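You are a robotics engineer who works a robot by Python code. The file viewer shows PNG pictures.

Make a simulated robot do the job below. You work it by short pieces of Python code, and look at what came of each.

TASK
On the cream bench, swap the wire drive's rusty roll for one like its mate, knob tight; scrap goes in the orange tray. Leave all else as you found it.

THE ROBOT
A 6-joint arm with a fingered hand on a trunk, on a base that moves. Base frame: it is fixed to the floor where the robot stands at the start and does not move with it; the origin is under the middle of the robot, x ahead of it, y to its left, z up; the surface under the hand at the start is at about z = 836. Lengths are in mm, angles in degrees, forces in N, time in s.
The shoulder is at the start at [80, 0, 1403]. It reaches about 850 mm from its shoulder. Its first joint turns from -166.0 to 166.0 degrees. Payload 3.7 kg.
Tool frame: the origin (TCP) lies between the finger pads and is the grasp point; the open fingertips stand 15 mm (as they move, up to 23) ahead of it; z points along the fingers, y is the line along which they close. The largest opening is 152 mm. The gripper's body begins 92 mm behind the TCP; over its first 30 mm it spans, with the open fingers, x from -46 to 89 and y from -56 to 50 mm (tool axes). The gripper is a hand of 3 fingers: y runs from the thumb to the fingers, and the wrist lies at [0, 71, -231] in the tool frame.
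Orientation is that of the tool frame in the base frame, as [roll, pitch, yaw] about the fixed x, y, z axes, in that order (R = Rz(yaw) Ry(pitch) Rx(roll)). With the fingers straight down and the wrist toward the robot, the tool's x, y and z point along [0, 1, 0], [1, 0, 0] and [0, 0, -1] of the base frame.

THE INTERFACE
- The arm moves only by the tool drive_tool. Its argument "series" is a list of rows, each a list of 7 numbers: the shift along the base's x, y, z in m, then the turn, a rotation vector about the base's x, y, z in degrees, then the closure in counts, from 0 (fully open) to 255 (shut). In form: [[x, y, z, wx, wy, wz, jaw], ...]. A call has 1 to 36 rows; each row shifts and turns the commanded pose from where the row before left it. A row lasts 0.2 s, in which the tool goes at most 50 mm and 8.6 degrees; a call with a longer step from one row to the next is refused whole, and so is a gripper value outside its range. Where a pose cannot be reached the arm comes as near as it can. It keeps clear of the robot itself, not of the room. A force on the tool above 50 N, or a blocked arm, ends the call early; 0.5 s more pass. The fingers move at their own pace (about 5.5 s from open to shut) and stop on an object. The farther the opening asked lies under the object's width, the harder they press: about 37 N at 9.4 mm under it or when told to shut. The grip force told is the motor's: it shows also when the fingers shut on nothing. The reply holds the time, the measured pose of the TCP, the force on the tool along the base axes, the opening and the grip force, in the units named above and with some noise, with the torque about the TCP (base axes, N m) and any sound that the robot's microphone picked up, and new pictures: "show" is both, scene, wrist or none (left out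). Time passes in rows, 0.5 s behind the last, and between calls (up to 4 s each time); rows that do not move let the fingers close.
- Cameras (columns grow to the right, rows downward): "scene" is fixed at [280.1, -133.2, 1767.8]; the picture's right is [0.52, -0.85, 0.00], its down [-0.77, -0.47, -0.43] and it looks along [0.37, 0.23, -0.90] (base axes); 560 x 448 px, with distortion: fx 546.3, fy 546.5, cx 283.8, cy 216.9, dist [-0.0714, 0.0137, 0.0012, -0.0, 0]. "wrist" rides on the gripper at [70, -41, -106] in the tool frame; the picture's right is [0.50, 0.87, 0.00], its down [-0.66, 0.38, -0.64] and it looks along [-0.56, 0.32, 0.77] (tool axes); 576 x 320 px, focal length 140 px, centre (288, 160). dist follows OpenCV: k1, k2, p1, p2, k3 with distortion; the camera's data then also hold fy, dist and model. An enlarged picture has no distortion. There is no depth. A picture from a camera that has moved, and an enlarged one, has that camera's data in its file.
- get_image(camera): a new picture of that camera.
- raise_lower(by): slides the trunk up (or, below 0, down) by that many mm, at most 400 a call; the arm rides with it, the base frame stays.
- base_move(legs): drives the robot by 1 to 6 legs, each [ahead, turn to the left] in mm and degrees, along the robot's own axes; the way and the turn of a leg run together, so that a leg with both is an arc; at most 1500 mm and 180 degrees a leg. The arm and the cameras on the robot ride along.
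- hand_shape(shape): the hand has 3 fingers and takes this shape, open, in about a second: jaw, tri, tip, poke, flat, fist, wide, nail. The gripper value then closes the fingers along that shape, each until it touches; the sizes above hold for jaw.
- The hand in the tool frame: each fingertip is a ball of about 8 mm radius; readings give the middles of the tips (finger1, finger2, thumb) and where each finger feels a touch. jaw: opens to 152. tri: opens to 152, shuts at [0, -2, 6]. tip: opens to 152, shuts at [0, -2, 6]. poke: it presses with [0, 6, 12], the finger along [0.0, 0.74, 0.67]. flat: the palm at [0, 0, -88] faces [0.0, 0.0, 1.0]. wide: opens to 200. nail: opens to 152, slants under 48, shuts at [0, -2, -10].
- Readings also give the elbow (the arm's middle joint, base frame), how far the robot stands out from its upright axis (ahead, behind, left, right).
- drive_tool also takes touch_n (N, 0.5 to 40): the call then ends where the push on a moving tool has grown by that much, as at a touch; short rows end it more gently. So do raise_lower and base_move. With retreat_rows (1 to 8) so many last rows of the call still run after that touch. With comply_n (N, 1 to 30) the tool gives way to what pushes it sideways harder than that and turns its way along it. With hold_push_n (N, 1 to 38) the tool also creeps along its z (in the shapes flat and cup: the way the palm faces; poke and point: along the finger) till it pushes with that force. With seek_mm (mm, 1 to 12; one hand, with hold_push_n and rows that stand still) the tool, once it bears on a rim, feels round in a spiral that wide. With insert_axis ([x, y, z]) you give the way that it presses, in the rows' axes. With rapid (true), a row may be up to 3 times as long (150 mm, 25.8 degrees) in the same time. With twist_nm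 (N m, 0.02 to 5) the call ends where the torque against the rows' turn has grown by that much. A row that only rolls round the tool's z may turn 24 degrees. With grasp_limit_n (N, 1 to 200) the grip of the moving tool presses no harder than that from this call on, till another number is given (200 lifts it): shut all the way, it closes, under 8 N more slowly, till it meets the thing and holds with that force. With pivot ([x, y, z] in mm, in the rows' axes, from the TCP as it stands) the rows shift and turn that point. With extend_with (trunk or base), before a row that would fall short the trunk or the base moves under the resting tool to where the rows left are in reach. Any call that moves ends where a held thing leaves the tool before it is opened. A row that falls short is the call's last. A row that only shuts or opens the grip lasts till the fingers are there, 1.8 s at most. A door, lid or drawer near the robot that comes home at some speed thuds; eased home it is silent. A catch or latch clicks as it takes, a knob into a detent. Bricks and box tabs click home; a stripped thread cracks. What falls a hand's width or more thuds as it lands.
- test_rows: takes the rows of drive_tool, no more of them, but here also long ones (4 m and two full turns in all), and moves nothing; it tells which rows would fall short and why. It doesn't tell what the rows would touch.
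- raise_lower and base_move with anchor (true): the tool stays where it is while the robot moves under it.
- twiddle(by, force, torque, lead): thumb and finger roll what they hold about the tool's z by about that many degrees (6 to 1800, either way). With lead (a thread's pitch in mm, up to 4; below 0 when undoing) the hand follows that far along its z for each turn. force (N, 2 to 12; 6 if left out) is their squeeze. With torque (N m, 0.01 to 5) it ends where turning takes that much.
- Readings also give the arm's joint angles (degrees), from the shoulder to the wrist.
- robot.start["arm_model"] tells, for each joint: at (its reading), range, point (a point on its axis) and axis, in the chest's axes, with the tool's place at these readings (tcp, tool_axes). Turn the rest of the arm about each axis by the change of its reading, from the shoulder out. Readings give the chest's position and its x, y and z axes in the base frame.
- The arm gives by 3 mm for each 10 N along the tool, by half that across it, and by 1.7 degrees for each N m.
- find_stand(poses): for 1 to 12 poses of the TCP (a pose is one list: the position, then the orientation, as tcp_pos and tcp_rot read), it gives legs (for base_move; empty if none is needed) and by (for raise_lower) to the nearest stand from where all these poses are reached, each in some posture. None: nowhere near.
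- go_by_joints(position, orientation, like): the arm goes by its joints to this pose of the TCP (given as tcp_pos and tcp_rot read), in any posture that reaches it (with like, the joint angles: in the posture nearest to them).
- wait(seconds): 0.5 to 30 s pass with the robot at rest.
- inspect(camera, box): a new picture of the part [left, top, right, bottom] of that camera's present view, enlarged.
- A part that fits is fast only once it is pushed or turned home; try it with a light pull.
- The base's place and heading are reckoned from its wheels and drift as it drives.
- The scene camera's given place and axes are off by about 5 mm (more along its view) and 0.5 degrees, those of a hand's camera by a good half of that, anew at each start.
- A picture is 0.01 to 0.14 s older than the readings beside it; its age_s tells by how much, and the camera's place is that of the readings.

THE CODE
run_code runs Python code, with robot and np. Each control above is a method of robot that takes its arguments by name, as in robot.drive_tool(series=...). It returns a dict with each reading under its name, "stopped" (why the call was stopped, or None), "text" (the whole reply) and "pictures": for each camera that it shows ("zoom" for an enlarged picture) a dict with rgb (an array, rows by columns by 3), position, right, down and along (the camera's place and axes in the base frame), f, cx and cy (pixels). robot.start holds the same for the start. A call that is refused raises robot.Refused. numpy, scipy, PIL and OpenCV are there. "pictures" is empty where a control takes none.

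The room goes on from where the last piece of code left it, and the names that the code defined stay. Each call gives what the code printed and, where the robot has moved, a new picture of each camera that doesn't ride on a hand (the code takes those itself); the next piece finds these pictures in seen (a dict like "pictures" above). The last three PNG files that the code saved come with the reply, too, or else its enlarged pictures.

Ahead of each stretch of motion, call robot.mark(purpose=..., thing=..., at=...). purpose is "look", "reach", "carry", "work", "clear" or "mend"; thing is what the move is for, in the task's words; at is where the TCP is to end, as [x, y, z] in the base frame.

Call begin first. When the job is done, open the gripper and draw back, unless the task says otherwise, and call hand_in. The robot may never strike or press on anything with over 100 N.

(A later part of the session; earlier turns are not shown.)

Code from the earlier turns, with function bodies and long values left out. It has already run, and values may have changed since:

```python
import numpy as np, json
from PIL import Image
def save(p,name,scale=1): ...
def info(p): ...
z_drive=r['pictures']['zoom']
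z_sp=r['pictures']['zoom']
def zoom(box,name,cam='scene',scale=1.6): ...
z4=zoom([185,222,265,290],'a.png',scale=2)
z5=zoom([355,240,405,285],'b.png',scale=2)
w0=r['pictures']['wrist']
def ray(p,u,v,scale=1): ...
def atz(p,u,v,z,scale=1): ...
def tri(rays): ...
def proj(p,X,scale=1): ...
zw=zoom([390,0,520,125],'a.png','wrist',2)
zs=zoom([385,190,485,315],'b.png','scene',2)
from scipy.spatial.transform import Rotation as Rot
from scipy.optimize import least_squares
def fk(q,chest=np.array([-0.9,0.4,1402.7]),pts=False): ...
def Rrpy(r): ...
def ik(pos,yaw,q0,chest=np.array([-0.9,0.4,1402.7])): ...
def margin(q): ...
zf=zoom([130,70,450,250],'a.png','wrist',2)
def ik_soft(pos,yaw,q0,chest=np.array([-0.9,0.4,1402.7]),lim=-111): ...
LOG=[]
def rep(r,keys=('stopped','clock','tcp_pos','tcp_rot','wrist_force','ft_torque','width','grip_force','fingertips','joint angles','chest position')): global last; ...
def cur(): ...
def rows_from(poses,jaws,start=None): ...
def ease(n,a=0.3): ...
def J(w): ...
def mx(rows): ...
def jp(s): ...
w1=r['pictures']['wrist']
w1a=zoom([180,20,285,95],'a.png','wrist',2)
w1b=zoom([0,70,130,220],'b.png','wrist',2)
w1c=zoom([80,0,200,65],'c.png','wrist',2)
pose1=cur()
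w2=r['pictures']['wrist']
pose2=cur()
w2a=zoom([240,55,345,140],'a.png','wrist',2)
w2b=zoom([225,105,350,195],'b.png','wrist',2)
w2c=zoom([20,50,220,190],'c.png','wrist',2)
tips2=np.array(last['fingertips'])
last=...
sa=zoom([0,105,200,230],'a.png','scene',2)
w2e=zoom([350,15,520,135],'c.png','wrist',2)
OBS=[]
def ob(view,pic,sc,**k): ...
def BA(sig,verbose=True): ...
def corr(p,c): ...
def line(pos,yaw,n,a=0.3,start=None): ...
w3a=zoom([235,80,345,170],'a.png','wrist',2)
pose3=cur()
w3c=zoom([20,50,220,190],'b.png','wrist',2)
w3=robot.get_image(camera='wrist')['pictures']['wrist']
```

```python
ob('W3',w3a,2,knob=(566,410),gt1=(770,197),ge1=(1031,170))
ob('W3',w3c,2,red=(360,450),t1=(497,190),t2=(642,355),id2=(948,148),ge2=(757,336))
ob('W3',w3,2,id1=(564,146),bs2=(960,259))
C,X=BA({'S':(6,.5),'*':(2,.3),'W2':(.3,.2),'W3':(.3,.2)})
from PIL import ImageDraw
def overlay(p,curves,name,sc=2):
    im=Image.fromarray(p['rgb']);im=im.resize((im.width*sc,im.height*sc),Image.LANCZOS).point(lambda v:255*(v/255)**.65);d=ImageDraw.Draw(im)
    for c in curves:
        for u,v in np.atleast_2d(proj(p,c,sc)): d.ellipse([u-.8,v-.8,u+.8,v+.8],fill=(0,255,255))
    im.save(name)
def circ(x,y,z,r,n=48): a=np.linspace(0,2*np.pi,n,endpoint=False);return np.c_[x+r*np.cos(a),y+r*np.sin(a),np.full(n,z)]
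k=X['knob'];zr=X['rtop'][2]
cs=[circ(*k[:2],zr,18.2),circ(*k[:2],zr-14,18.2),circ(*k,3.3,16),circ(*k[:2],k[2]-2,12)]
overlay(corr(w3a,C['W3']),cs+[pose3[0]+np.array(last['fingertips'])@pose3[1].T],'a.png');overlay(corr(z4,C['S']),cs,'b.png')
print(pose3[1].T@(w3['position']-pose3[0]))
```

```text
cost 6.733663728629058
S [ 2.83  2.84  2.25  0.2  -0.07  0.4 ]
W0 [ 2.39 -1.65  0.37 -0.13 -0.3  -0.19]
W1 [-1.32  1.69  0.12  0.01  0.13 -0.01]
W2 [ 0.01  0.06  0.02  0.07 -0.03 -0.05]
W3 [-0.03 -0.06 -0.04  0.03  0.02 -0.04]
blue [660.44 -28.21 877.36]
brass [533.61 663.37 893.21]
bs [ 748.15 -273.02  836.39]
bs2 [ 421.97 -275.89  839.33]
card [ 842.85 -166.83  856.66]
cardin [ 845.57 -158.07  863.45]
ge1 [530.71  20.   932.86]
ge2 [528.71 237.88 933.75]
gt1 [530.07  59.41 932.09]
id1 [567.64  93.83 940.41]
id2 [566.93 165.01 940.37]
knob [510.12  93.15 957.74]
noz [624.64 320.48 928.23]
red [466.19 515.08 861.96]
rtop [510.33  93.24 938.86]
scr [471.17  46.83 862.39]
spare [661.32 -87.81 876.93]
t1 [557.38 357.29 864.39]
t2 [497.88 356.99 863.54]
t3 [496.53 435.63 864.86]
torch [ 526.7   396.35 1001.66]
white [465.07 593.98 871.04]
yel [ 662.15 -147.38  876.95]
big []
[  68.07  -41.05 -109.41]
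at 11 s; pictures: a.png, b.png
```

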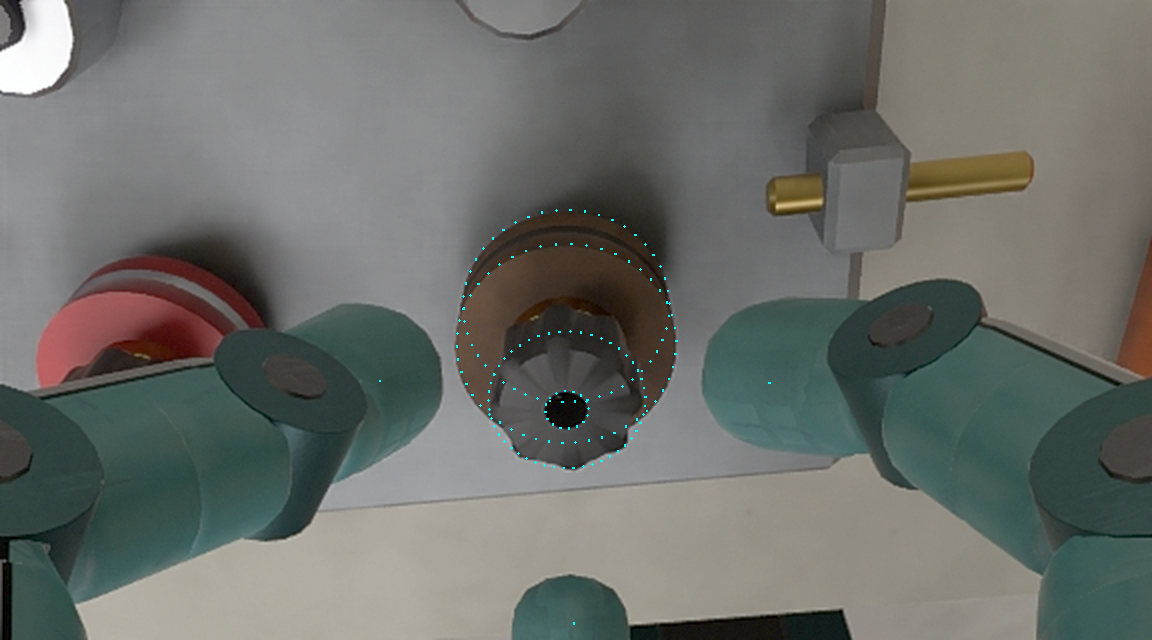

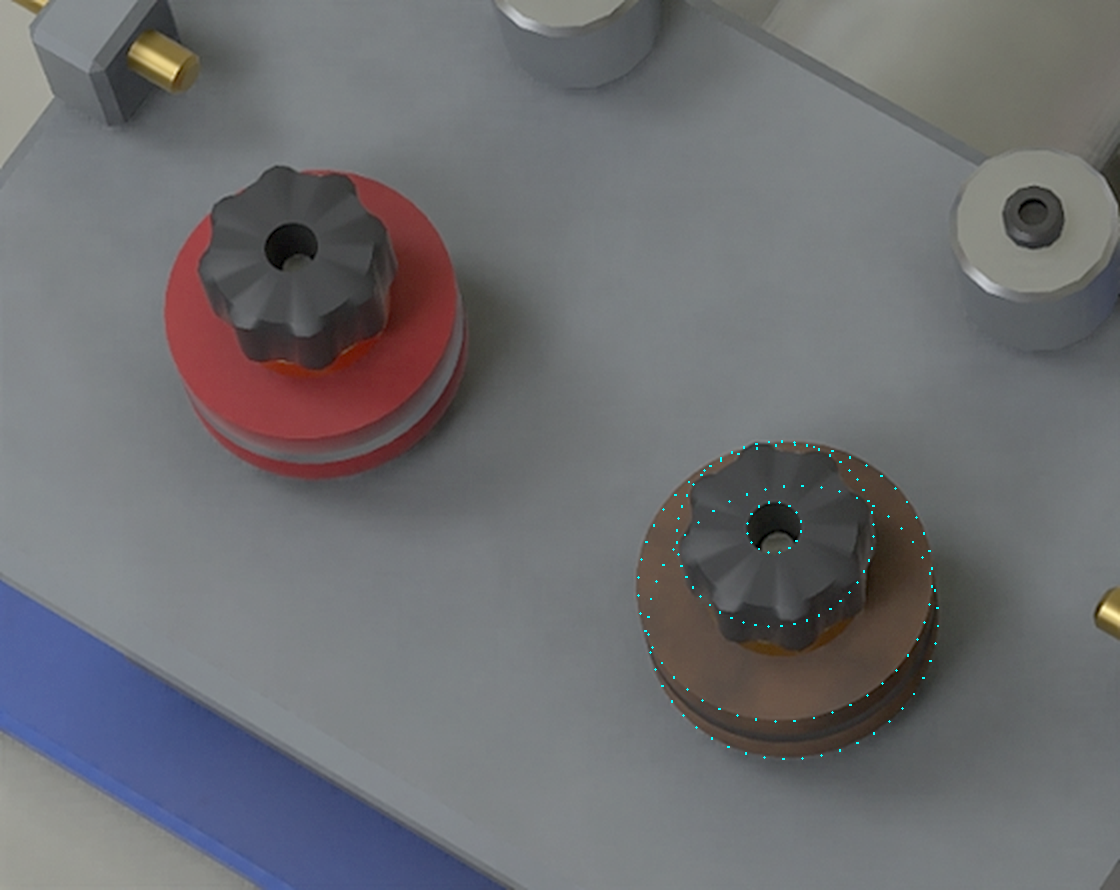

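```python
C2,X2=BA({'S':(6,.5),'*':(3,.3),'W2':(.01,.2),'W3':(3,.3)},False)
for v,w,(p,R) in (('W0',w0,(np.array(robot.start['tcp_pos']),Rrpy(robot.start['tcp_rot']))),('W1',w1,pose1),('W2',w2,pose2),('W3',w3,pose3)):
    print(v,'fit corr',C2[v],'rigid would need',p+R@np.array([68.9,-39.9,-108.39])-w['position'])
print(X2['knob'])
```

```text
W0 fit corr [ 3.19 -2.25  0.7  -0.07 -0.18 -0.13] rigid would need [ 0.69 -4.58  2.2 ]
W1 fit corr [-1.67  1.82  0.14 -0.04  0.08  0.01] rigid would need [-0.89  0.53  0.3 ]
W2 fit corr [-0.    0.   -0.    0.03 -0.01 -0.04] rigid would need [ 0. -0. -0.]
W3 fit corr [-0.33 -0.56 -0.43  0.1   0.   -0.07] rigid would need [ 0.01 -1.41 -1.02]
[510.06  92.91 957.71]
at 11 s; pictures: none, as the robot has not moved
```

```python
Z=lambda j,n=1:[[0,0,0,0,0,0,float(j)]]*n
rows=rows_from(line([510.2,93.2,956.3],-35,5),[J(40),J(38),J(36),J(34),J(32)])+Z(255,2)
r=rep(robot.drive_tool(series=rows,grasp_limit_n=8))
def tipc(t):
    t=np.array(t);A=np.c_[2*t[:,:2],np.ones(3)];s=np.linalg.solve(A,(t[:,:2]**2).sum(1));return s[:2],np.sqrt(s[2]+s[0]**2+s[1]**2)
print(tipc(r['fingertips']))
BOX=[235,100,345,190]
w4a=zoom(BOX,'a.png','wrist',2); pose4=cur()
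```

```text
clock: 13.9 | tcp_pos: [510.3, 92.1, 955.9] | tcp_rot: [180.0, 0.2, -34.8] | wrist_force: [-0.4, 0.3, 0.1] | mean force: [-0.18, 0.37, -0.04] | ft_torque: [0.02, 0.03, 0.0] | width: 17.6 | grip_force: 5.8 | fingertips: [[14.0, 8.0, 6.3], [-17.0, 10.1, 6.5], [0.0, -16.2, 6.1]] | touch: [[9.1, 4.6, 5.9], [-12.0, 8.8, 6.9], [0.5, -11.2, 5.7]] | joint angles: [-5.0, 19.2, 0.0, 99.2, 29.7, -90.3, 137.6] | joints allow a turn about the tool's z of: [30.0, -50.0] | chest position: [-0.9, 0.8, 1402.7]
(array([-2.04,  1.13]), np.float64(17.44710327809261))
at 14 s; pictures: scene, a.png
```

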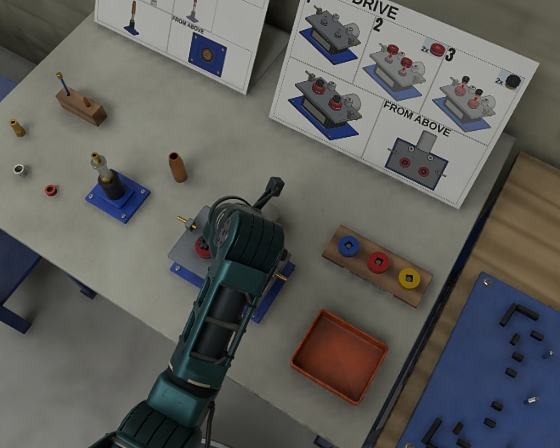

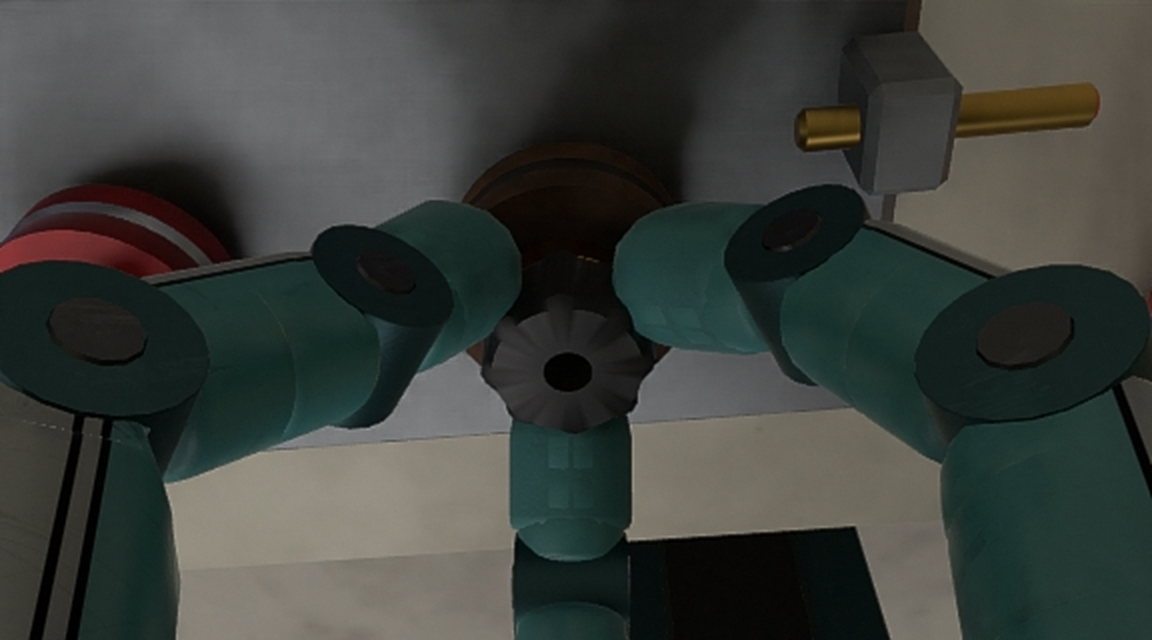

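```python
Rc0=np.array([[.5,.8660,0],[-.6634,.3830,-.6428],[-.5567,.3214,.7660]]).T  # cam axes in tool
def camdir(p,u,v,sc=2):
    d=np.array([((u+.5)/sc-.5-p['cx'])/p['f'],((v+.5)/sc-.5-p['cy'])/p['f'],1]);return d/np.linalg.norm(d)
t0=np.array(robot.start['fingertips']);t3=np.array([[24.8,15.4,6.6],[-24.9,14.8,6.0],[-0.2,-29.1,6.1]]);t4=np.array(last['fingertips'])
sil=[(zf,t0[0],[(857,115),(868,90),(890,72),(920,68)]),(zf,t0[2],[(291,118),(281,92),(258,74),(230,70)]),(zf,t0[1],[(573,430),(551,450),(595,450)]),
(w2b,tips2[0],[(732,198),(738,158),(762,127),(745,237)]),(w2b,tips2[2],[(443,198),(437,160),(410,127),(431,232)]),(w2b,tips2[1],[(589,405),(531,458),(647,458),(552,416),(626,416)]),
(w3a,t3[0],[(703,380),(709,340),(732,311),(715,417)]),(w3a,t3[2],[(442,385),(437,347),(410,314),(430,420)]),(w3a,t3[1],[(570,575),(513,622),(627,622)]),
(w4a,t4[0],[(613,280),(618,245),(643,215)]),(w4a,t4[2],[(521,280),(517,243),(491,213)])]
def f(x):
    c=x[:3];R=Rot.from_rotvec(x[3:6],degrees=True).as_matrix()@Rc0;res=[]
    for p,t,pts in sil:
        for u,v in pts: res.append((np.linalg.norm(np.cross(t-c,R@camdir(p,u,v)))-x[6])/.5)
    return np.r_[res,x[3:6]/.3,(c-[70,-40.5,-106])/4]
s=least_squares(f,[70,-41,-106,0,0,0,8.5]);print(s.x,np.sqrt(np.diag(np.linalg.inv(s.jac.T@s.jac))),(s.fun*.5).round(1))
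camT=s.x[:3];camR=Rot.from_rotvec(s.x[3:6],degrees=True).as_matrix()@Rc0
def toolcam(p): 
    p=dict(p);p['position']=camT;p['right'],p['down'],p['along']=camR.T;return p
for z in (-4,-2,0,2): print(z,atz(toolcam(w4a),568,371,z,2))
print(pose4[1].T@(w4a['position']-pose4[0]), proj(w4a,X['knob'],2), np.linalg.norm(X['knob']-w4a['position']))
o,d=ray(toolcam(w4a),568,371,2);print(o+d*np.linalg.norm(X['knob']-w4a['position']))
```

```text
[  66.41  -38.83 -108.84    0.31    0.3     0.31    8.64] [0.53 0.61 0.58 0.25 0.22 0.13 0.11] [ 0.5  0.3  0.2 -0.4  0.3  0.6  0.6  0.3 -0.1 -0.7  0.5 -0.4 -0.6 -0.4
  0.6 -0.8 -0.8 -0.2 -0.3 -0.4  0.1  0.9 -0.2  0.4 -0.2  0.4  1.  -0.1
  0.1  0.3  0.5  0.4 -1.1  0.7 -0.1 -0.4 -0.2  0.1 -1.1 -0.5  0.2  0.5
  0.5  0.5 -0.4  0.2 -0.4]
-4 [-0.39 -0.14 -4.  ]
-2 [-1.67  0.59 -2.  ]
0 [-2.94  1.33  0.  ]
2 [-4.22  2.07  2.  ]
[  68.91  -42.43 -106.64] [572.2  388.11] 132.55777347665628
[-1.61  0.56 -2.1 ]
at 14 s; pictures: none, as the robot has not moved
```

```python
def rigid(p,pose=None):
    t,R=cur() if pose is None else pose
    p=dict(p);p['position']=t+R@camT;p['right'],p['down'],p['along']=(R@camR).T;return p
POSE={'W0':(np.array(robot.start['tcp_pos']),Rrpy(robot.start['tcp_rot'])),'W1':pose1,'W2':pose2,'W3':pose3,'W4':pose4}
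ob('W4',w4a,2,knob=(568,371),gt1=(799,131),ge1=(1097,103))
OBS=[(n,v,rigid(p,POSE[v]) if v in POSE else p,*rest) for n,v,p,*rest in OBS]
C,X=BA({'S':(6,.5),'*':(.5,.2)})
```

```text
cost 7.17945161011855
S [-0.63  2.61  5.21  0.18 -0.09  0.26]
W0 [ 0.08  0.02  0.02  0.02 -0.09  0.01]
W1 [-0.16  0.01  0.06 -0.03  0.19  0.04]
W2 [-0.05 -0.53 -0.02 -0.03  0.03 -0.03]
W3 [-0.1   0.11  0.08 -0.04  0.06 -0.02]
W4 [ 0.26  0.23 -0.18  0.11 -0.14 -0.03]
blue [659.74 -28.81 875.39]
brass [534.52 668.8  888.79]
bs [ 747.41 -275.49  834.33]
bs2 [ 418.16 -279.11  836.33]
card [ 844.74 -169.04  851.66]
cardin [ 847.4  -160.21  858.69]
ge1 [529.04  19.63 931.99]
ge2 [527.79 238.69 932.01]
gt1 [528.51  59.21 931.39]
id1 [566.37  93.67 939.7 ]
id2 [565.85 165.03 939.32]
knob [508.63  93.12 956.92]
noz [624.59 321.67 926.55]
red [466.15 519.01 858.  ]
rtop [508.86  93.28 937.86]
scr [469.61  46.98 860.3 ]
spare [660.51 -88.99 874.96]
t1 [557.44 359.44 861.32]
t2 [497.52 359.36 860.15]
t3 [496.46 438.9  860.82]
torch [526.22 398.41 999.88]
white [465.29 599.2  866.15]
yel [ 661.24 -149.06  874.94]
big []
at 14 s; pictures: none, as the robot has not moved
```

```python
robot.mark(purpose='work',thing='knob of the rusty roll',at=[508.3,92.7,968])
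r=rep(robot.drive_tool(series=[[-.001,.0002,0,0,0,0,J(28)]]*2))
r=rep(robot.twiddle(by=-360,force=10,lead=-1))
w5a=zoom(BOX,'a.png','wrist',2); pose5=cur();print(tipc(r['fingertips']))
```

```text
clock: 14.8 | tcp_pos: [507.8, 93.4, 955.0] | tcp_rot: [180.0, 0.2, -34.8] | wrist_force: [0.2, 0.1, -0.3] | ft_torque: [-0.02, 0.0, 0.03] | width: 24.5 | grip_force: 0.0 | fingertips: [[17.0, 10.7, 5.8], [-19.9, 12.1, 7.8], [-0.2, -21.1, 5.3]] | joint angles: [-5.1, 18.9, 0.0, 99.8, 29.6, -90.4, 137.8] | joints allow a turn about the tool's z of: [30.0, -50.0] | chest position: [-1.1, 0.7, 1402.7]
clock: 79.3 | tcp_pos: [508.8, 93.4, 956.0] | tcp_rot: [179.2, -0.7, -5.2] | wrist_force: [-0.6, 0.6, 0.1] | mean force: [0.29, 0.0, -0.1] | ft_torque: [-0.02, -0.03, -0.01] | width: 24.2 | grip_force: 0.1 | fingertips: [[16.0, 9.1, 6.2], [-17.0, 10.0, 6.5], [1.0, -19.2, 5.7]] | touch: [[9.0, 6.2, 6.1], [-9.7, 5.8, 6.2], [-0.5, -12.3, 6.4]] | joint angles: [-3.6, 23.7, 0.0, 92.1, 39.9, -103.9, 112.7] | chest position: [-0.9, 0.7, 1402.7] | fingers rolled: -330.0 | strokes: 11
(array([-0.76, -0.14]), np.float64(19.141863748458146))
at 79 s; pictures: scene, a.png
```

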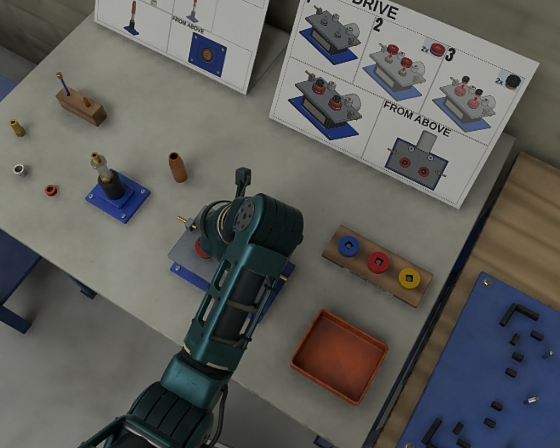

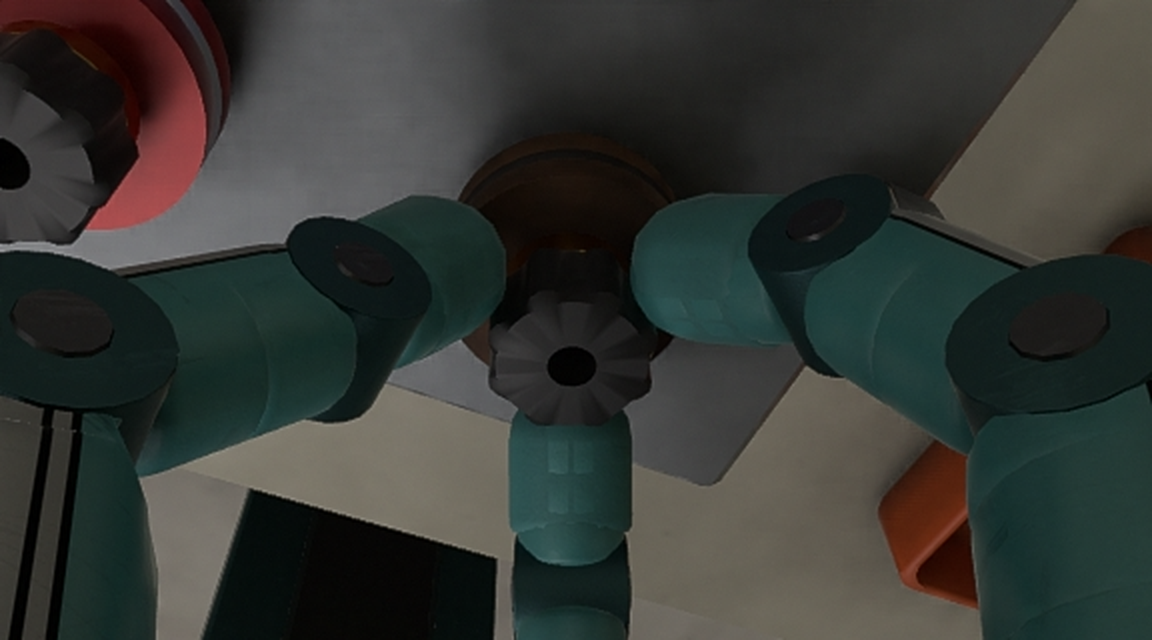

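```python
print(r['text'])
w5=robot.get_image(camera='wrist')['pictures']['wrist'];save(w5,'b.png',2)
p=rigid(w5a)
def onaxis(p,u,v,xy,sc=2):
    o,d=ray(p,u,v,sc);t=((np.array(xy)-o[:2])@d[:2])/(d[:2]@d[:2]);return o+d*t
k=X['knob'];print(onaxis(p,572,366,k[:2]),onaxis(rigid(w4a,pose4),568,371,k[:2]))
zr=X['rtop'][2]
cs=[circ(*k[:2],zr,18.3),circ(*k[:2],zr-14,18.3),circ(*k,3.3,16)]
w5b=zoom([262,108,318,165],'c.png','wrist',2)
overlay(rigid(w5b),cs,'a.png');overlay(rigid(w4a,pose4),cs,'c.png')
```

```text
clock: 79.3
tcp_pos: [508.8, 93.4, 956.0]
tcp_rot: [179.2, -0.7, -5.2]
wrist_force: [-0.6, 0.6, 0.1]
mean force: [0.29, 0.0, -0.1]
ft_torque: [-0.02, -0.03, -0.01]
width: 24.2
grip_force: 0.1
shape: tip
fingertips: [[16.0, 9.1, 6.2], [-17.0, 10.0, 6.5], [1.0, -19.2, 5.7]]
touch: [[9.0, 6.2, 6.1], [-9.7, 5.8, 6.2], [-0.5, -12.3, 6.4]]
joint angles: [-3.6, 23.7, 0.0, 92.1, 39.9, -103.9, 112.7]
elbow: [247.6, 10.2, 1102.2]
trunk travel left (down, up): [-763.0, 77.0]
robot x, y, heading: [-1.5, -0.1, 0.1]
stands out: [606.0, 268.0, 304.0, 304.0]
chest position: [-0.9, 0.7, 1402.7]
chest axes: [[1.0, 0.0, -0.0001], [0.0, 1.0, -0.0001], [0.0001, 0.0001, 1.0]]
fingers rolled: -330.0
strokes: 11
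[508.62  93.15 958.91] [508.59  92.56 957.89]
at 79 s; pictures: b.png, a.png, c.png
```

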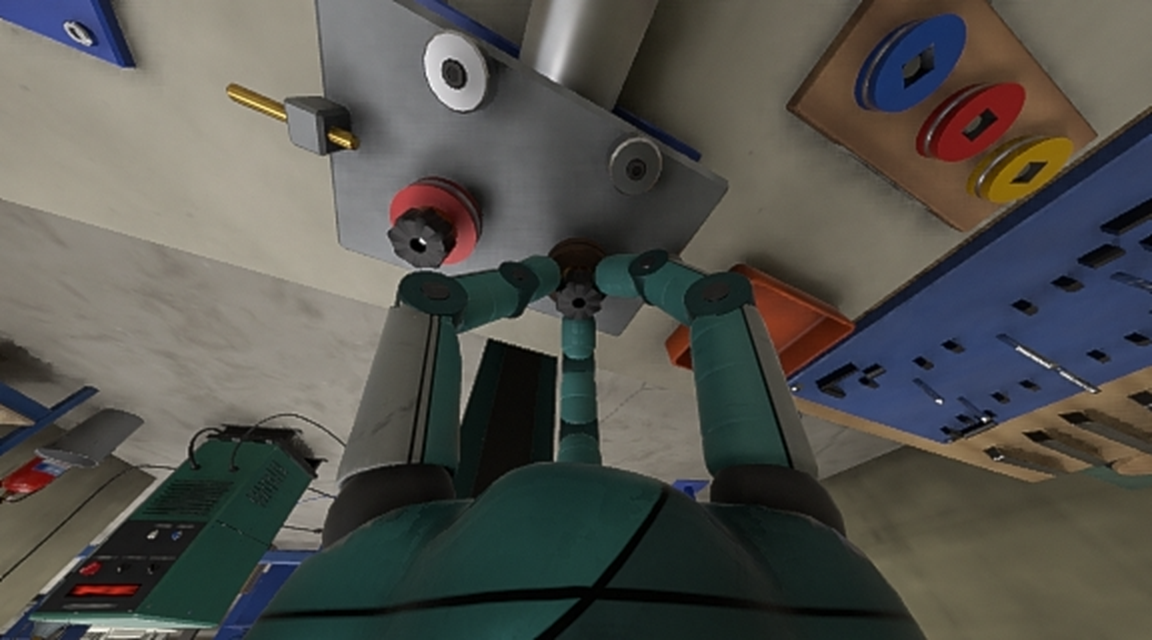

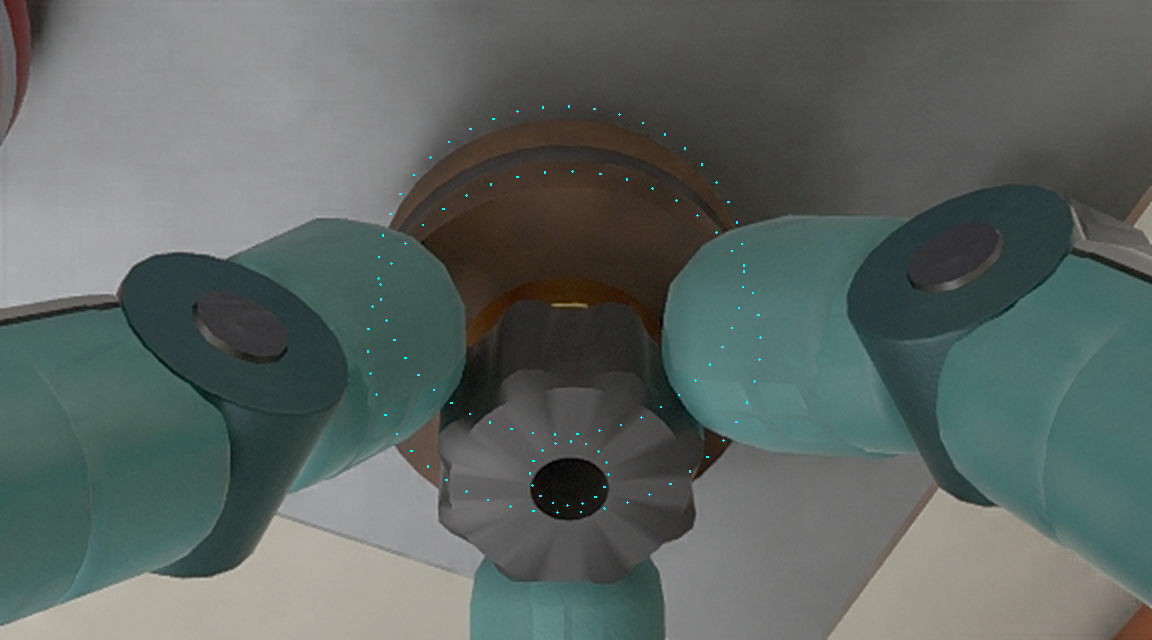

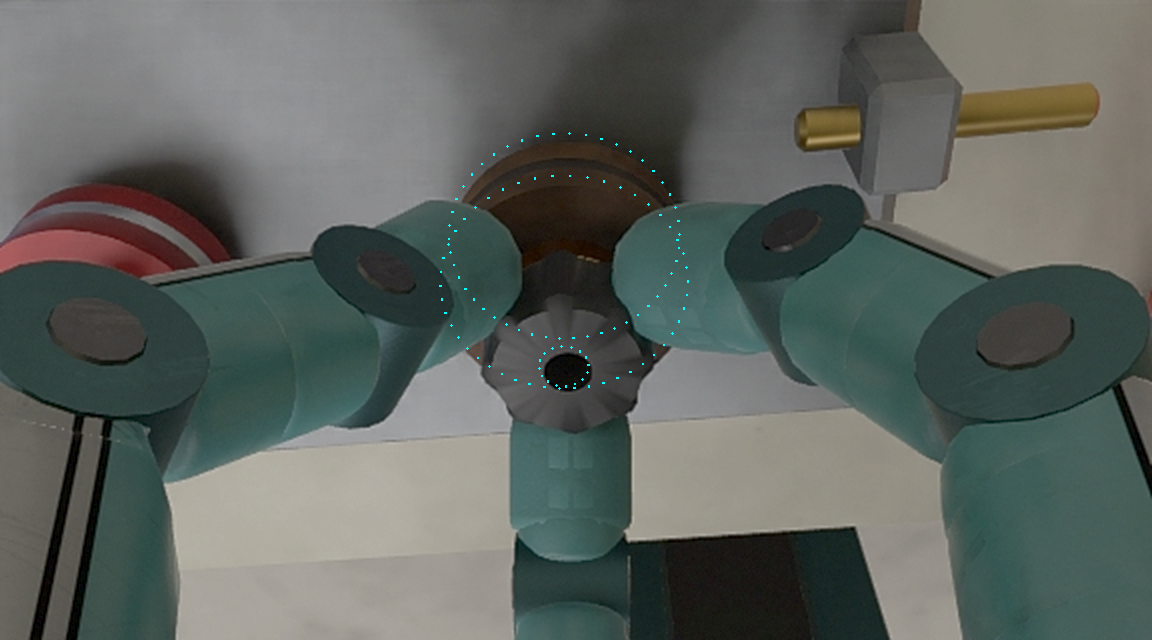

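```python
from scipy.ndimage import map_coordinates, gaussian_filter
def ortho(p,c,z,half=22,res=.1,gam=.6):
    g=np.arange(-half,half,res);U,V=np.meshgrid(g,g)  # up = +x, right = -y
    P=np.c_[c[0]-V.ravel(),c[1]-U.ravel(),np.full(U.size,z)];uv=proj(p,P)
    im=np.stack([map_coordinates(p['rgb'][...,i].astype(float),[uv[:,1],uv[:,0]],order=3) for i in range(3)],-1).reshape(len(g),len(g),3)
    return (255*np.clip(im/255,0,1)**gam).astype(np.uint8)
def edgefit(p,c,z,r,a0,a1,w=1.6,sign=0,n=40,ch=None):
    g=gaussian_filter(p['rgb'].astype(float),(.5,.5,0));pts=[];rr=np.arange(r-w,r+w,.03)
    for a in np.radians(np.linspace(a0,a1,n)):
        P=np.c_[c[0]+rr*np.cos(a),c[1]+rr*np.sin(a),np.full(len(rr),z)];uv=proj(p,P)
        v=np.stack([map_coordinates(g[...,i],[uv[:,1],uv[:,0]],order=3) for i in range(3)],-1);d=np.gradient(v,axis=0)
        e=np.linalg.norm(d,axis=1) if not sign else sign*d@(np.ones(3) if ch is None else np.array(ch))
        pts.append(P[np.argmax(e),:2])
    return np.array(pts)
def cfit(pts,r=None):
    s=least_squares(lambda x:np.linalg.norm(pts-x[:2],axis=1)-(x[2] if r is None else r),[*pts.mean(0),5] if r is None else [*k[:2],0],loss='soft_l1',f_scale=.08);return s.x
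ims=[]
for nm,p,az in (('W3',rigid(w3a,pose3),-5),('W4',rigid(w4a,pose4),-5),('W5',rigid(w5b,pose5),25),('W5a',rigid(w5a,pose5),25)):
    h=cfit(edgefit(p,k,k[2],3.2,0,360,2.2,1)); b=cfit(edgefit(p,k,zr-14,17.5,az-35,az+35,2,-1,ch=[1,0,-1]),18.3)
    u=np.array([np.cos(np.radians(az)),np.sin(np.radians(az))]);d=p['position']-k
    print(nm,h,b[:2],'rise',((b[:2]-h[:2])@u*d[2]/np.linalg.norm(d[:2])).round(2))
    ims.append(ortho(p,h,k[2],14,.06))
Image.fromarray(np.hstack(ims[:3])).save('a.png')
```

```text
W3 [509.04  93.1    3.23] [508.66  93.12] rise -0.64
W4 [507.7   92.71   3.26] [507.47  92.72] rise -0.31
W5 [507.2   92.46   3.3 ] [507.5   92.66] rise 0.5
W5a [507.24  92.55   3.28] [507.51  92.75] rise 0.47
at 79 s; pictures: a.png
```

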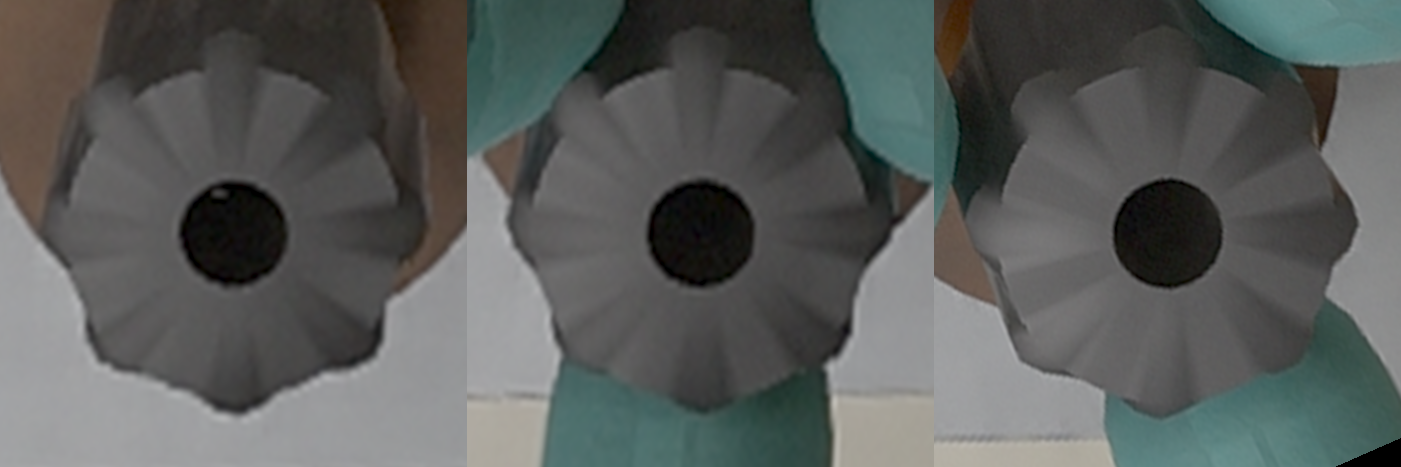

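```python
AX=np.array([508.2,92.8])
rows=Z(J(30))+rows_from(line([*AX,956.6],-65,9,.2),J(30))
t=robot.test_rows(series=rows+[[0,0,0,0,0,70,J(30)]]);print(t['text'],mx(rows))
r=rep(robot.drive_tool(series=rows))
w6a=zoom([262,108,318,165],'a.png','wrist',2);pose6=cur()
r=rep(robot.twiddle(by=-370,force=8,lead=-1))
w7a=zoom([262,108,318,165],'b.png','wrist',2);pose7=cur()
def rise(p,pose,guess=0):
    p=rigid(p,pose);d=p['position']-k;az=np.degrees(np.arctan2(d[1],d[0]))
    h=cfit(edgefit(p,AX,k[2]+guess,3.2,0,360,2.6,1)); b=cfit(edgefit(p,AX,zr-14,18,az-35,az+35,2,-1,ch=[1,0,-1]),18.3)
    u=np.array([np.cos(np.radians(az)),np.sin(np.radians(az))])
    print(h,b[:2],'rise',(guess+0.4+(b[:2]-h[:2])@u*d[2]/np.linalg.norm(d[:2])).round(2))
    return ortho(p,h,k[2]+guess,14,.06)
Image.fromarray(np.hstack([rise(w6a,pose6,1),rise(w7a,pose7,2)])).save('c.png')
```

```text
every row is in reach
fingertips at the last pose, as now bent (base frame): [[524.0, 85.0, 950.0], [492.0, 81.0, 950.0], [506.0, 112.0, 950.0]] (np.float64(0.1), np.float64(8.3))
clock: 81.8 | tcp_pos: [507.2, 93.0, 955.3] | tcp_rot: [-180.0, -0.2, -65.0] | wrist_force: [-0.1, -0.1, -0.5] | ft_torque: [-0.02, 0.0, 0.0] | width: 29.7 | grip_force: 0.0 | fingertips: [[20.5, 10.8, 6.0], [-20.2, 10.7, 5.7], [0.1, -22.7, 5.7]] | joint angles: [-10.0, 15.6, 0.0, 104.8, 9.5, -81.6, 166.9] | joints allow a turn about the tool's z of: [0.0, -80.0] | chest position: [-1.0, 0.7, 1402.7]
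clock: 145.2 | tcp_pos: [508.6, 93.4, 954.7] | tcp_rot: [179.1, -0.6, -5.1] | wrist_force: [0.3, -0.2, 0.0] | mean force: [-0.16, 0.22, -0.47] | ft_torque: [-0.01, 0.02, 0.02] | width: 28.1 | grip_force: 0.0 | fingertips: [[20.5, 10.8, 6.0], [-20.8, 11.6, 7.2], [0.7, -23.3, 7.0]] | joint angles: [-3.6, 23.8, 0.0, 92.1, 39.8, -104.1, 112.8] | chest position: [-1.0, 0.6, 1402.7] | fingers rolled: -300.0 | strokes: 9
[508.01  92.91   3.25] [507.66  93.22] rise 0.73
[509.16  93.7    3.23] [508.37  93.36] rise 1.21
at 145 s; pictures: scene, a.png, b.png, c.png
```

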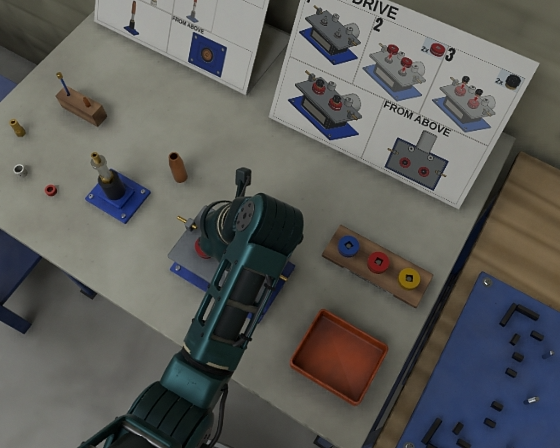

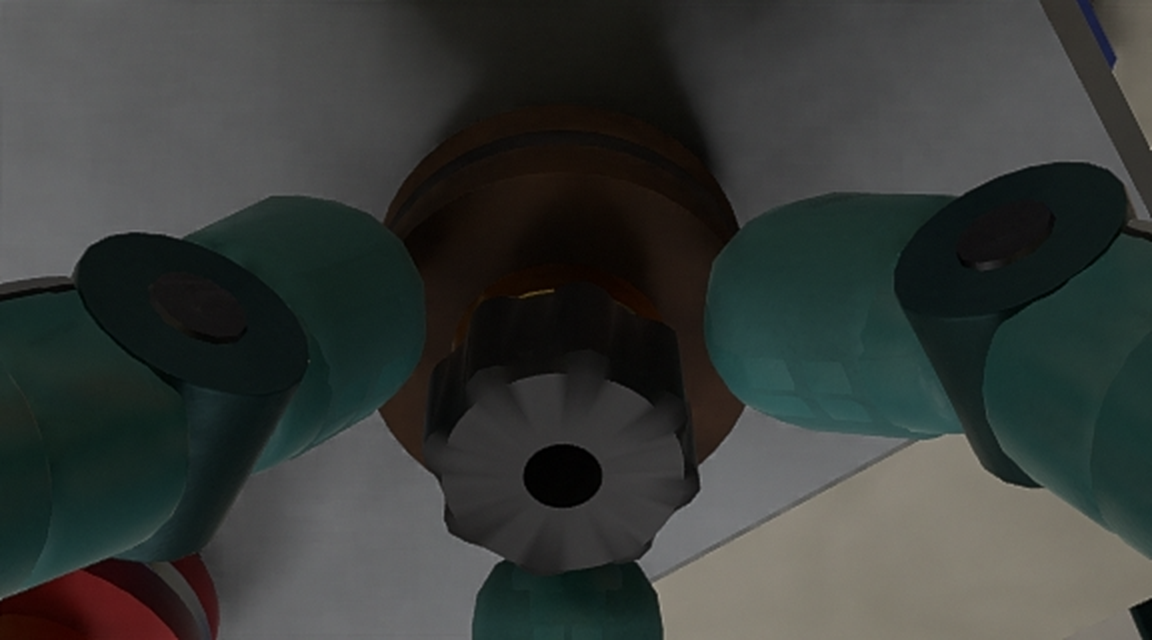

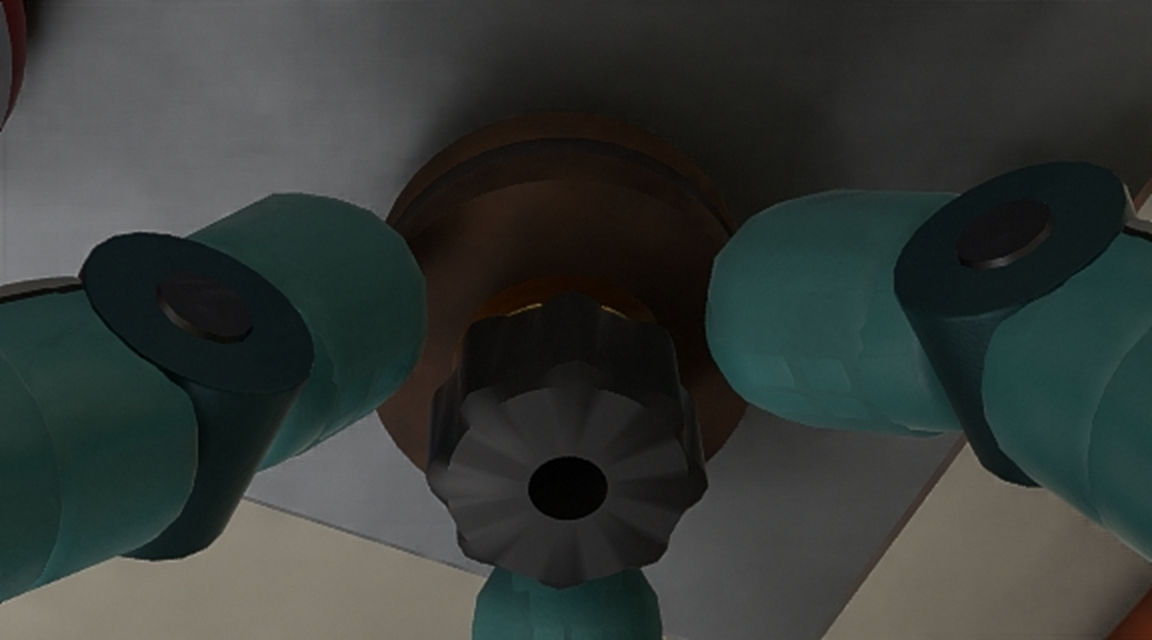

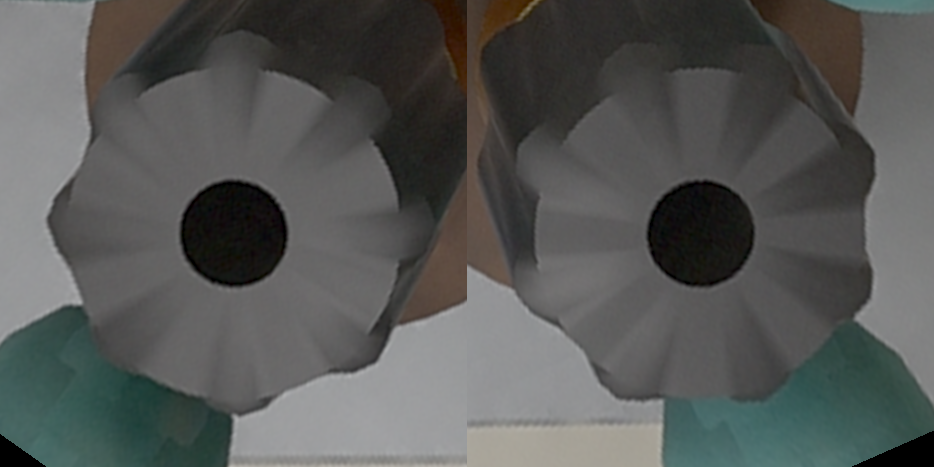

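```python
ch=np.array([-0.9,0.6,1402.7+75])
for z in (957,968):
    q=np.array(last['joint angles']);print(z,[(y,round(margin(ik(np.array([*AX,z]),y,q,ch)[0]))) for y in (-70,-66,30,35,40)])
r=rep(robot.raise_lower(by=75,anchor=True))
```

```text
957 [(-70, 2), (-66, 7), (30, 5), (35, 3), (40, 1)]
968 [(-70, 2), (-66, 6), (30, 3), (35, 1), (40, -1)]
clock: 147.1 | tcp_pos: [508.5, 93.6, 954.6] | tcp_rot: [179.0, -0.6, -5.1] | wrist_force: [0.3, 0.9, 0.6] | ft_torque: [-0.01, -0.01, 0.0] | width: 28.1 | grip_force: 0.0 | fingertips: [[20.5, 10.8, 6.0], [-20.8, 11.6, 7.2], [0.7, -23.3, 7.0]] | joint angles: [-3.7, 21.4, 0.0, 79.8, 38.4, -92.7, 103.5] | chest position: [0.1, 0.3, 1475.7]
at 147 s; pictures: scene
```

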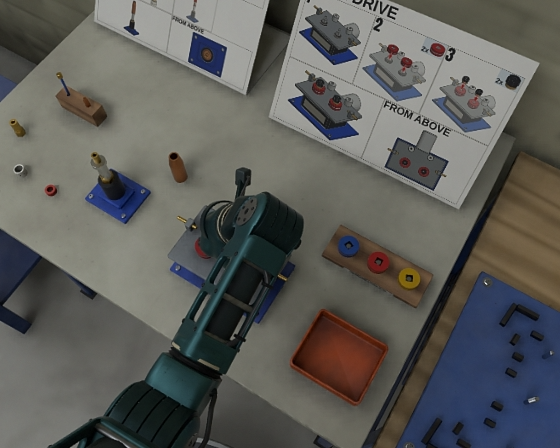

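```python
def brief(r):
    global last; last=r; LOG.append({k:v for k,v in r.items() if k!='pictures'})
    known=('clock','tcp_pos','tcp_rot','wrist_force','mean force','ft_torque','width','grip_force','shape','fingertips','touch','joint','elbow','trunk','robot x','stands','chest')
    ex=[l for l in r['text'].split('\n') if not l.startswith(known)]
    c,rad=tipc(r['fingertips'])
    print(r['clock'],r['tcp_pos'],r['tcp_rot'],'F',r.get('mean force',r['wrist_force']),'T',r['ft_torque'],'w',r['width'],'g',r['grip_force'],'c',c,round(rad,1),'tz',[t[2] for t in r['fingertips']],ex or '')
    return r
def roll(deg,j,dz=0,n=None):
    n=n or int(np.ceil(abs(deg)/15));s=np.diff(np.r_[0,ease(n,.2)])
    return [[0,0,dz*x/1000,0,0,deg*x,float(j)] for x in s]
KB=[262,108,318,165]
brief(robot.drive_tool(series=rows_from(line([508.4,92.9,957.5],-66,9,.2),J(30))+Z(255,3),grasp_limit_n=8))
print(robot.test_rows(series=roll(96,255))['text'])
brief(robot.drive_tool(series=roll(96,255)+Z(255,2)))
w8a=zoom(KB,'a.png','wrist',2);Image.fromarray(rise(w8a,cur(),1.5)).save('b.png')
```

```text
150.5 [509.2, 92.3, 958.2] [-179.8, 0.0, -66.0] F [0.64, 0.67, -0.17] T [-0.02, 0.03, -0.04] w 17.3 g 6.2 c [-0.97 -0.35] 17.7 tz [5.8, 7.2, 5.6] 
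every row is in reach
fingertips at the last pose, as now bent (base frame): [[524.0, 93.0, 953.0], [499.0, 77.0, 951.0], [499.0, 108.0, 953.0]]
152.7 [508.9, 92.9, 958.8] [179.9, 0.0, 30.2] F [2.0, 2.01, 0.85] T [0.05, 0.02, -0.02] w 17.0 g 8.6 c [-0.37 -0.7 ] 17.3 tz [5.8, 6.3, 5.6] 
[508.49  92.2    3.29] [508.42  92.14] rise 1.77
at 153 s; pictures: scene, a.png, b.png
```

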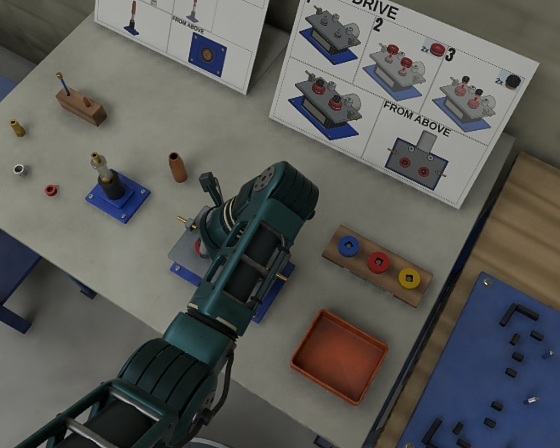

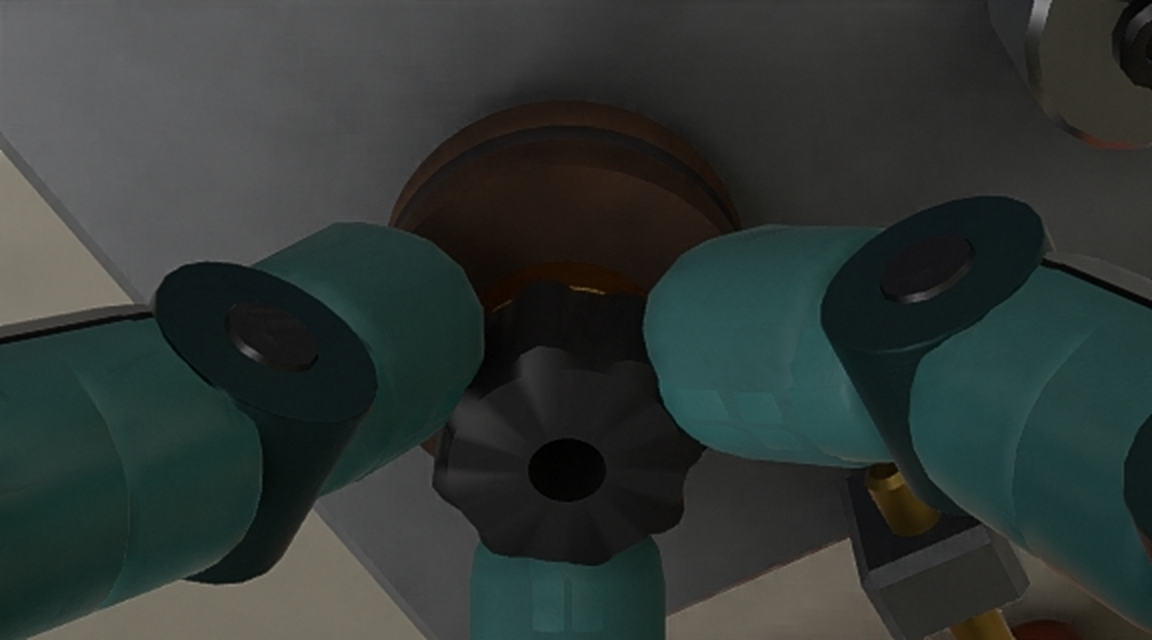

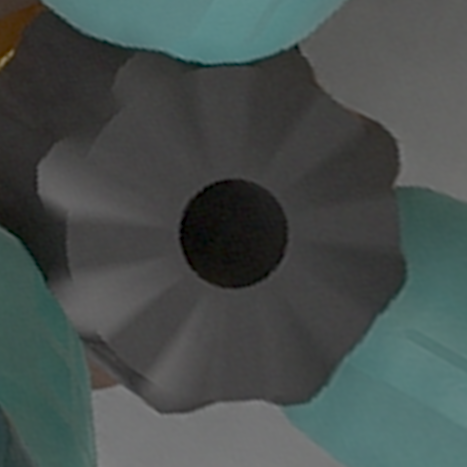

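```python
def rise_val(p,pose,guess):
    p=rigid(p,pose);d=p['position']-k;az=np.degrees(np.arctan2(d[1],d[0]))
    h=cfit(edgefit(p,AX,k[2]+guess,3.2,0,360,2.6,1)); b=cfit(edgefit(p,AX,zr-14,18,az-35,az+35,2,-1,ch=[1,0,-1]),18.3)
    u=np.array([np.cos(np.radians(az)),np.sin(np.radians(az))])
    return float(guess+0.4+(b[:2]-h[:2])@u*(d[2]-guess)/np.linalg.norm(d[:2])),h
up=1.77; turned=[330+300+96]
def undo_stroke():
    global up,wl
    last_=robot.drive_tool(series=Z(J(29))+roll(-96,J(29),dz=956.0+up-last['tcp_pos'][2]-0.3)+Z(255,2),grasp_limit_n=8); brief(last_)
    if last_['stopped']: return False
    r=brief(robot.drive_tool(series=roll(96,255,dz=1.6)+Z(255,3)))
    wl=zoom(KB,'a.png','wrist',2);v,h=rise_val(wl,cur(),up+.3);turned.append(96);print('   rise',round(v,2),h,sum(turned))
    ok=(v-up)<.9 and not r['stopped'];up=v;return ok
for i in range(3):
    if not undo_stroke(): break
```

```text
156.9 [509.0, 92.6, 956.7] [-180.0, -0.1, -65.8] F [0.81, 0.08, 0.04] T [0.03, -0.02, -0.02] w 20.1 g 7.4 c [-0.71 -0.51] 17.5 tz [5.8, 5.5, 5.6] 
159.4 [509.5, 93.1, 957.9] [-179.9, 0.0, 30.4] F [2.31, 1.13, -2.38] T [0.01, 0.01, -0.06] w 20.1 g 8.4 c [-0.71 -0.51] 17.5 tz [5.8, 5.5, 5.6] 
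   rise 2.12 [508.76  92.53   3.28] 822
163.7 [508.1, 93.1, 958.7] [-179.9, 0.0, -65.8] F [0.85, -0.01, -0.15] T [0.01, -0.01, 0.01] w 19.8 g 6.0 c [-0.52 -0.4 ] 17.6 tz [5.6, 5.5, 5.6] 
165.8 [508.6, 93.3, 959.0] [-179.8, -0.3, 29.9] F [1.71, 0.92, -0.27] T [0.05, 0.01, 0.03] w 20.0 g 7.5 c [ 0.2  -0.81] 17.2 tz [5.6, 6.1, 5.6] 
   rise 2.17 [508.53  93.48   3.26] 918
170.2 [508.3, 92.6, 959.6] [-179.9, -0.3, -65.9] F [0.16, -0.32, 0.15] T [0.01, 0.01, 0.0] w 19.2 g 8.7 c [-0.24 -0.05] 17.2 tz [6.2, 7.0, 5.7] 
172.3 [508.9, 94.3, 959.2] [-179.8, -0.2, 30.3] F [3.45, 1.69, -2.28] T [0.03, -0.06, -0.02] w 19.2 g 7.6 c [0.2  0.21] 17.4 tz [5.9, 7.0, 5.7] 
   rise 2.2 [508.47  94.37   3.26] 1014
at 172 s; pictures: scene, a.png
```

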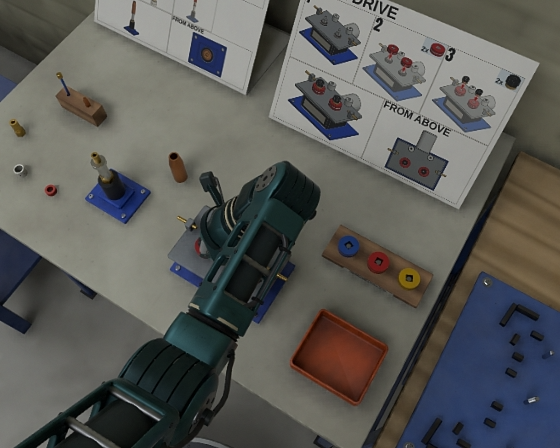

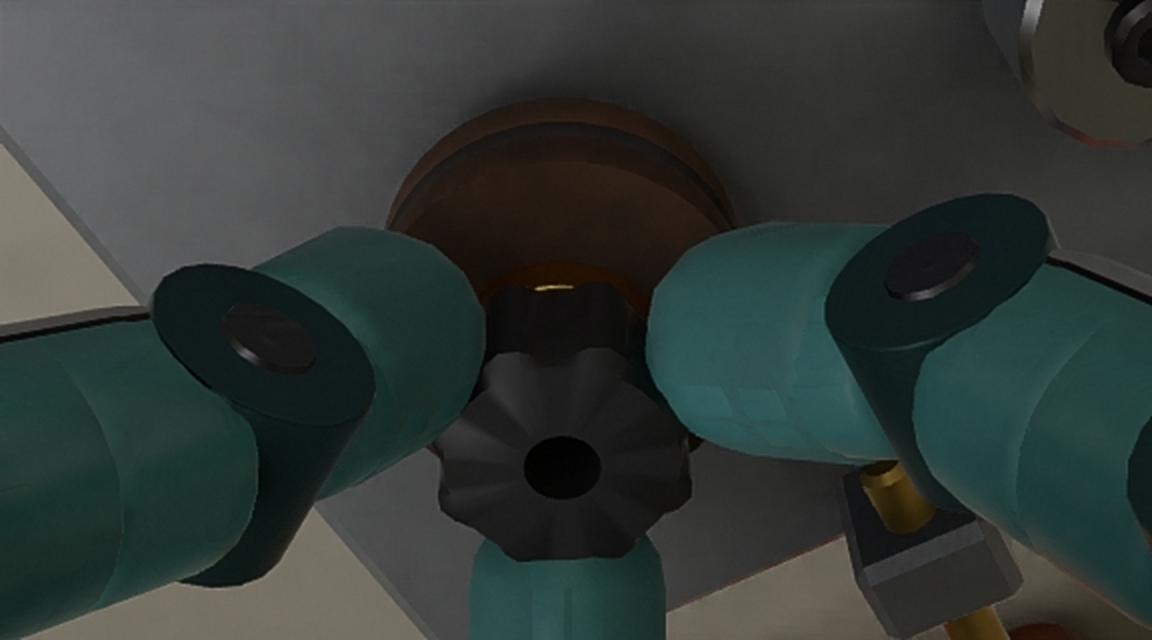

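```python
r=brief(robot.drive_tool(series=[[0,0,.001,0,0,0,255]]*3+Z(255,3),touch_n=4))
wl=zoom(KB,'a.png','wrist',2);print(rise_val(wl,cur(),up+1))
```

```text
173.7 [508.8, 94.6, 959.6] [-179.9, -0.1, 30.3] F [3.46, -0.07, -4.97] T [0.02, 0.0, 0.0] w 19.1 g 7.6 c [0.2  0.21] 17.4 tz [5.9, 7.0, 5.7] 
(2.2453512077698887, array([508.59,  94.78,   3.23]))
at 174 s; pictures: scene, a.png
```

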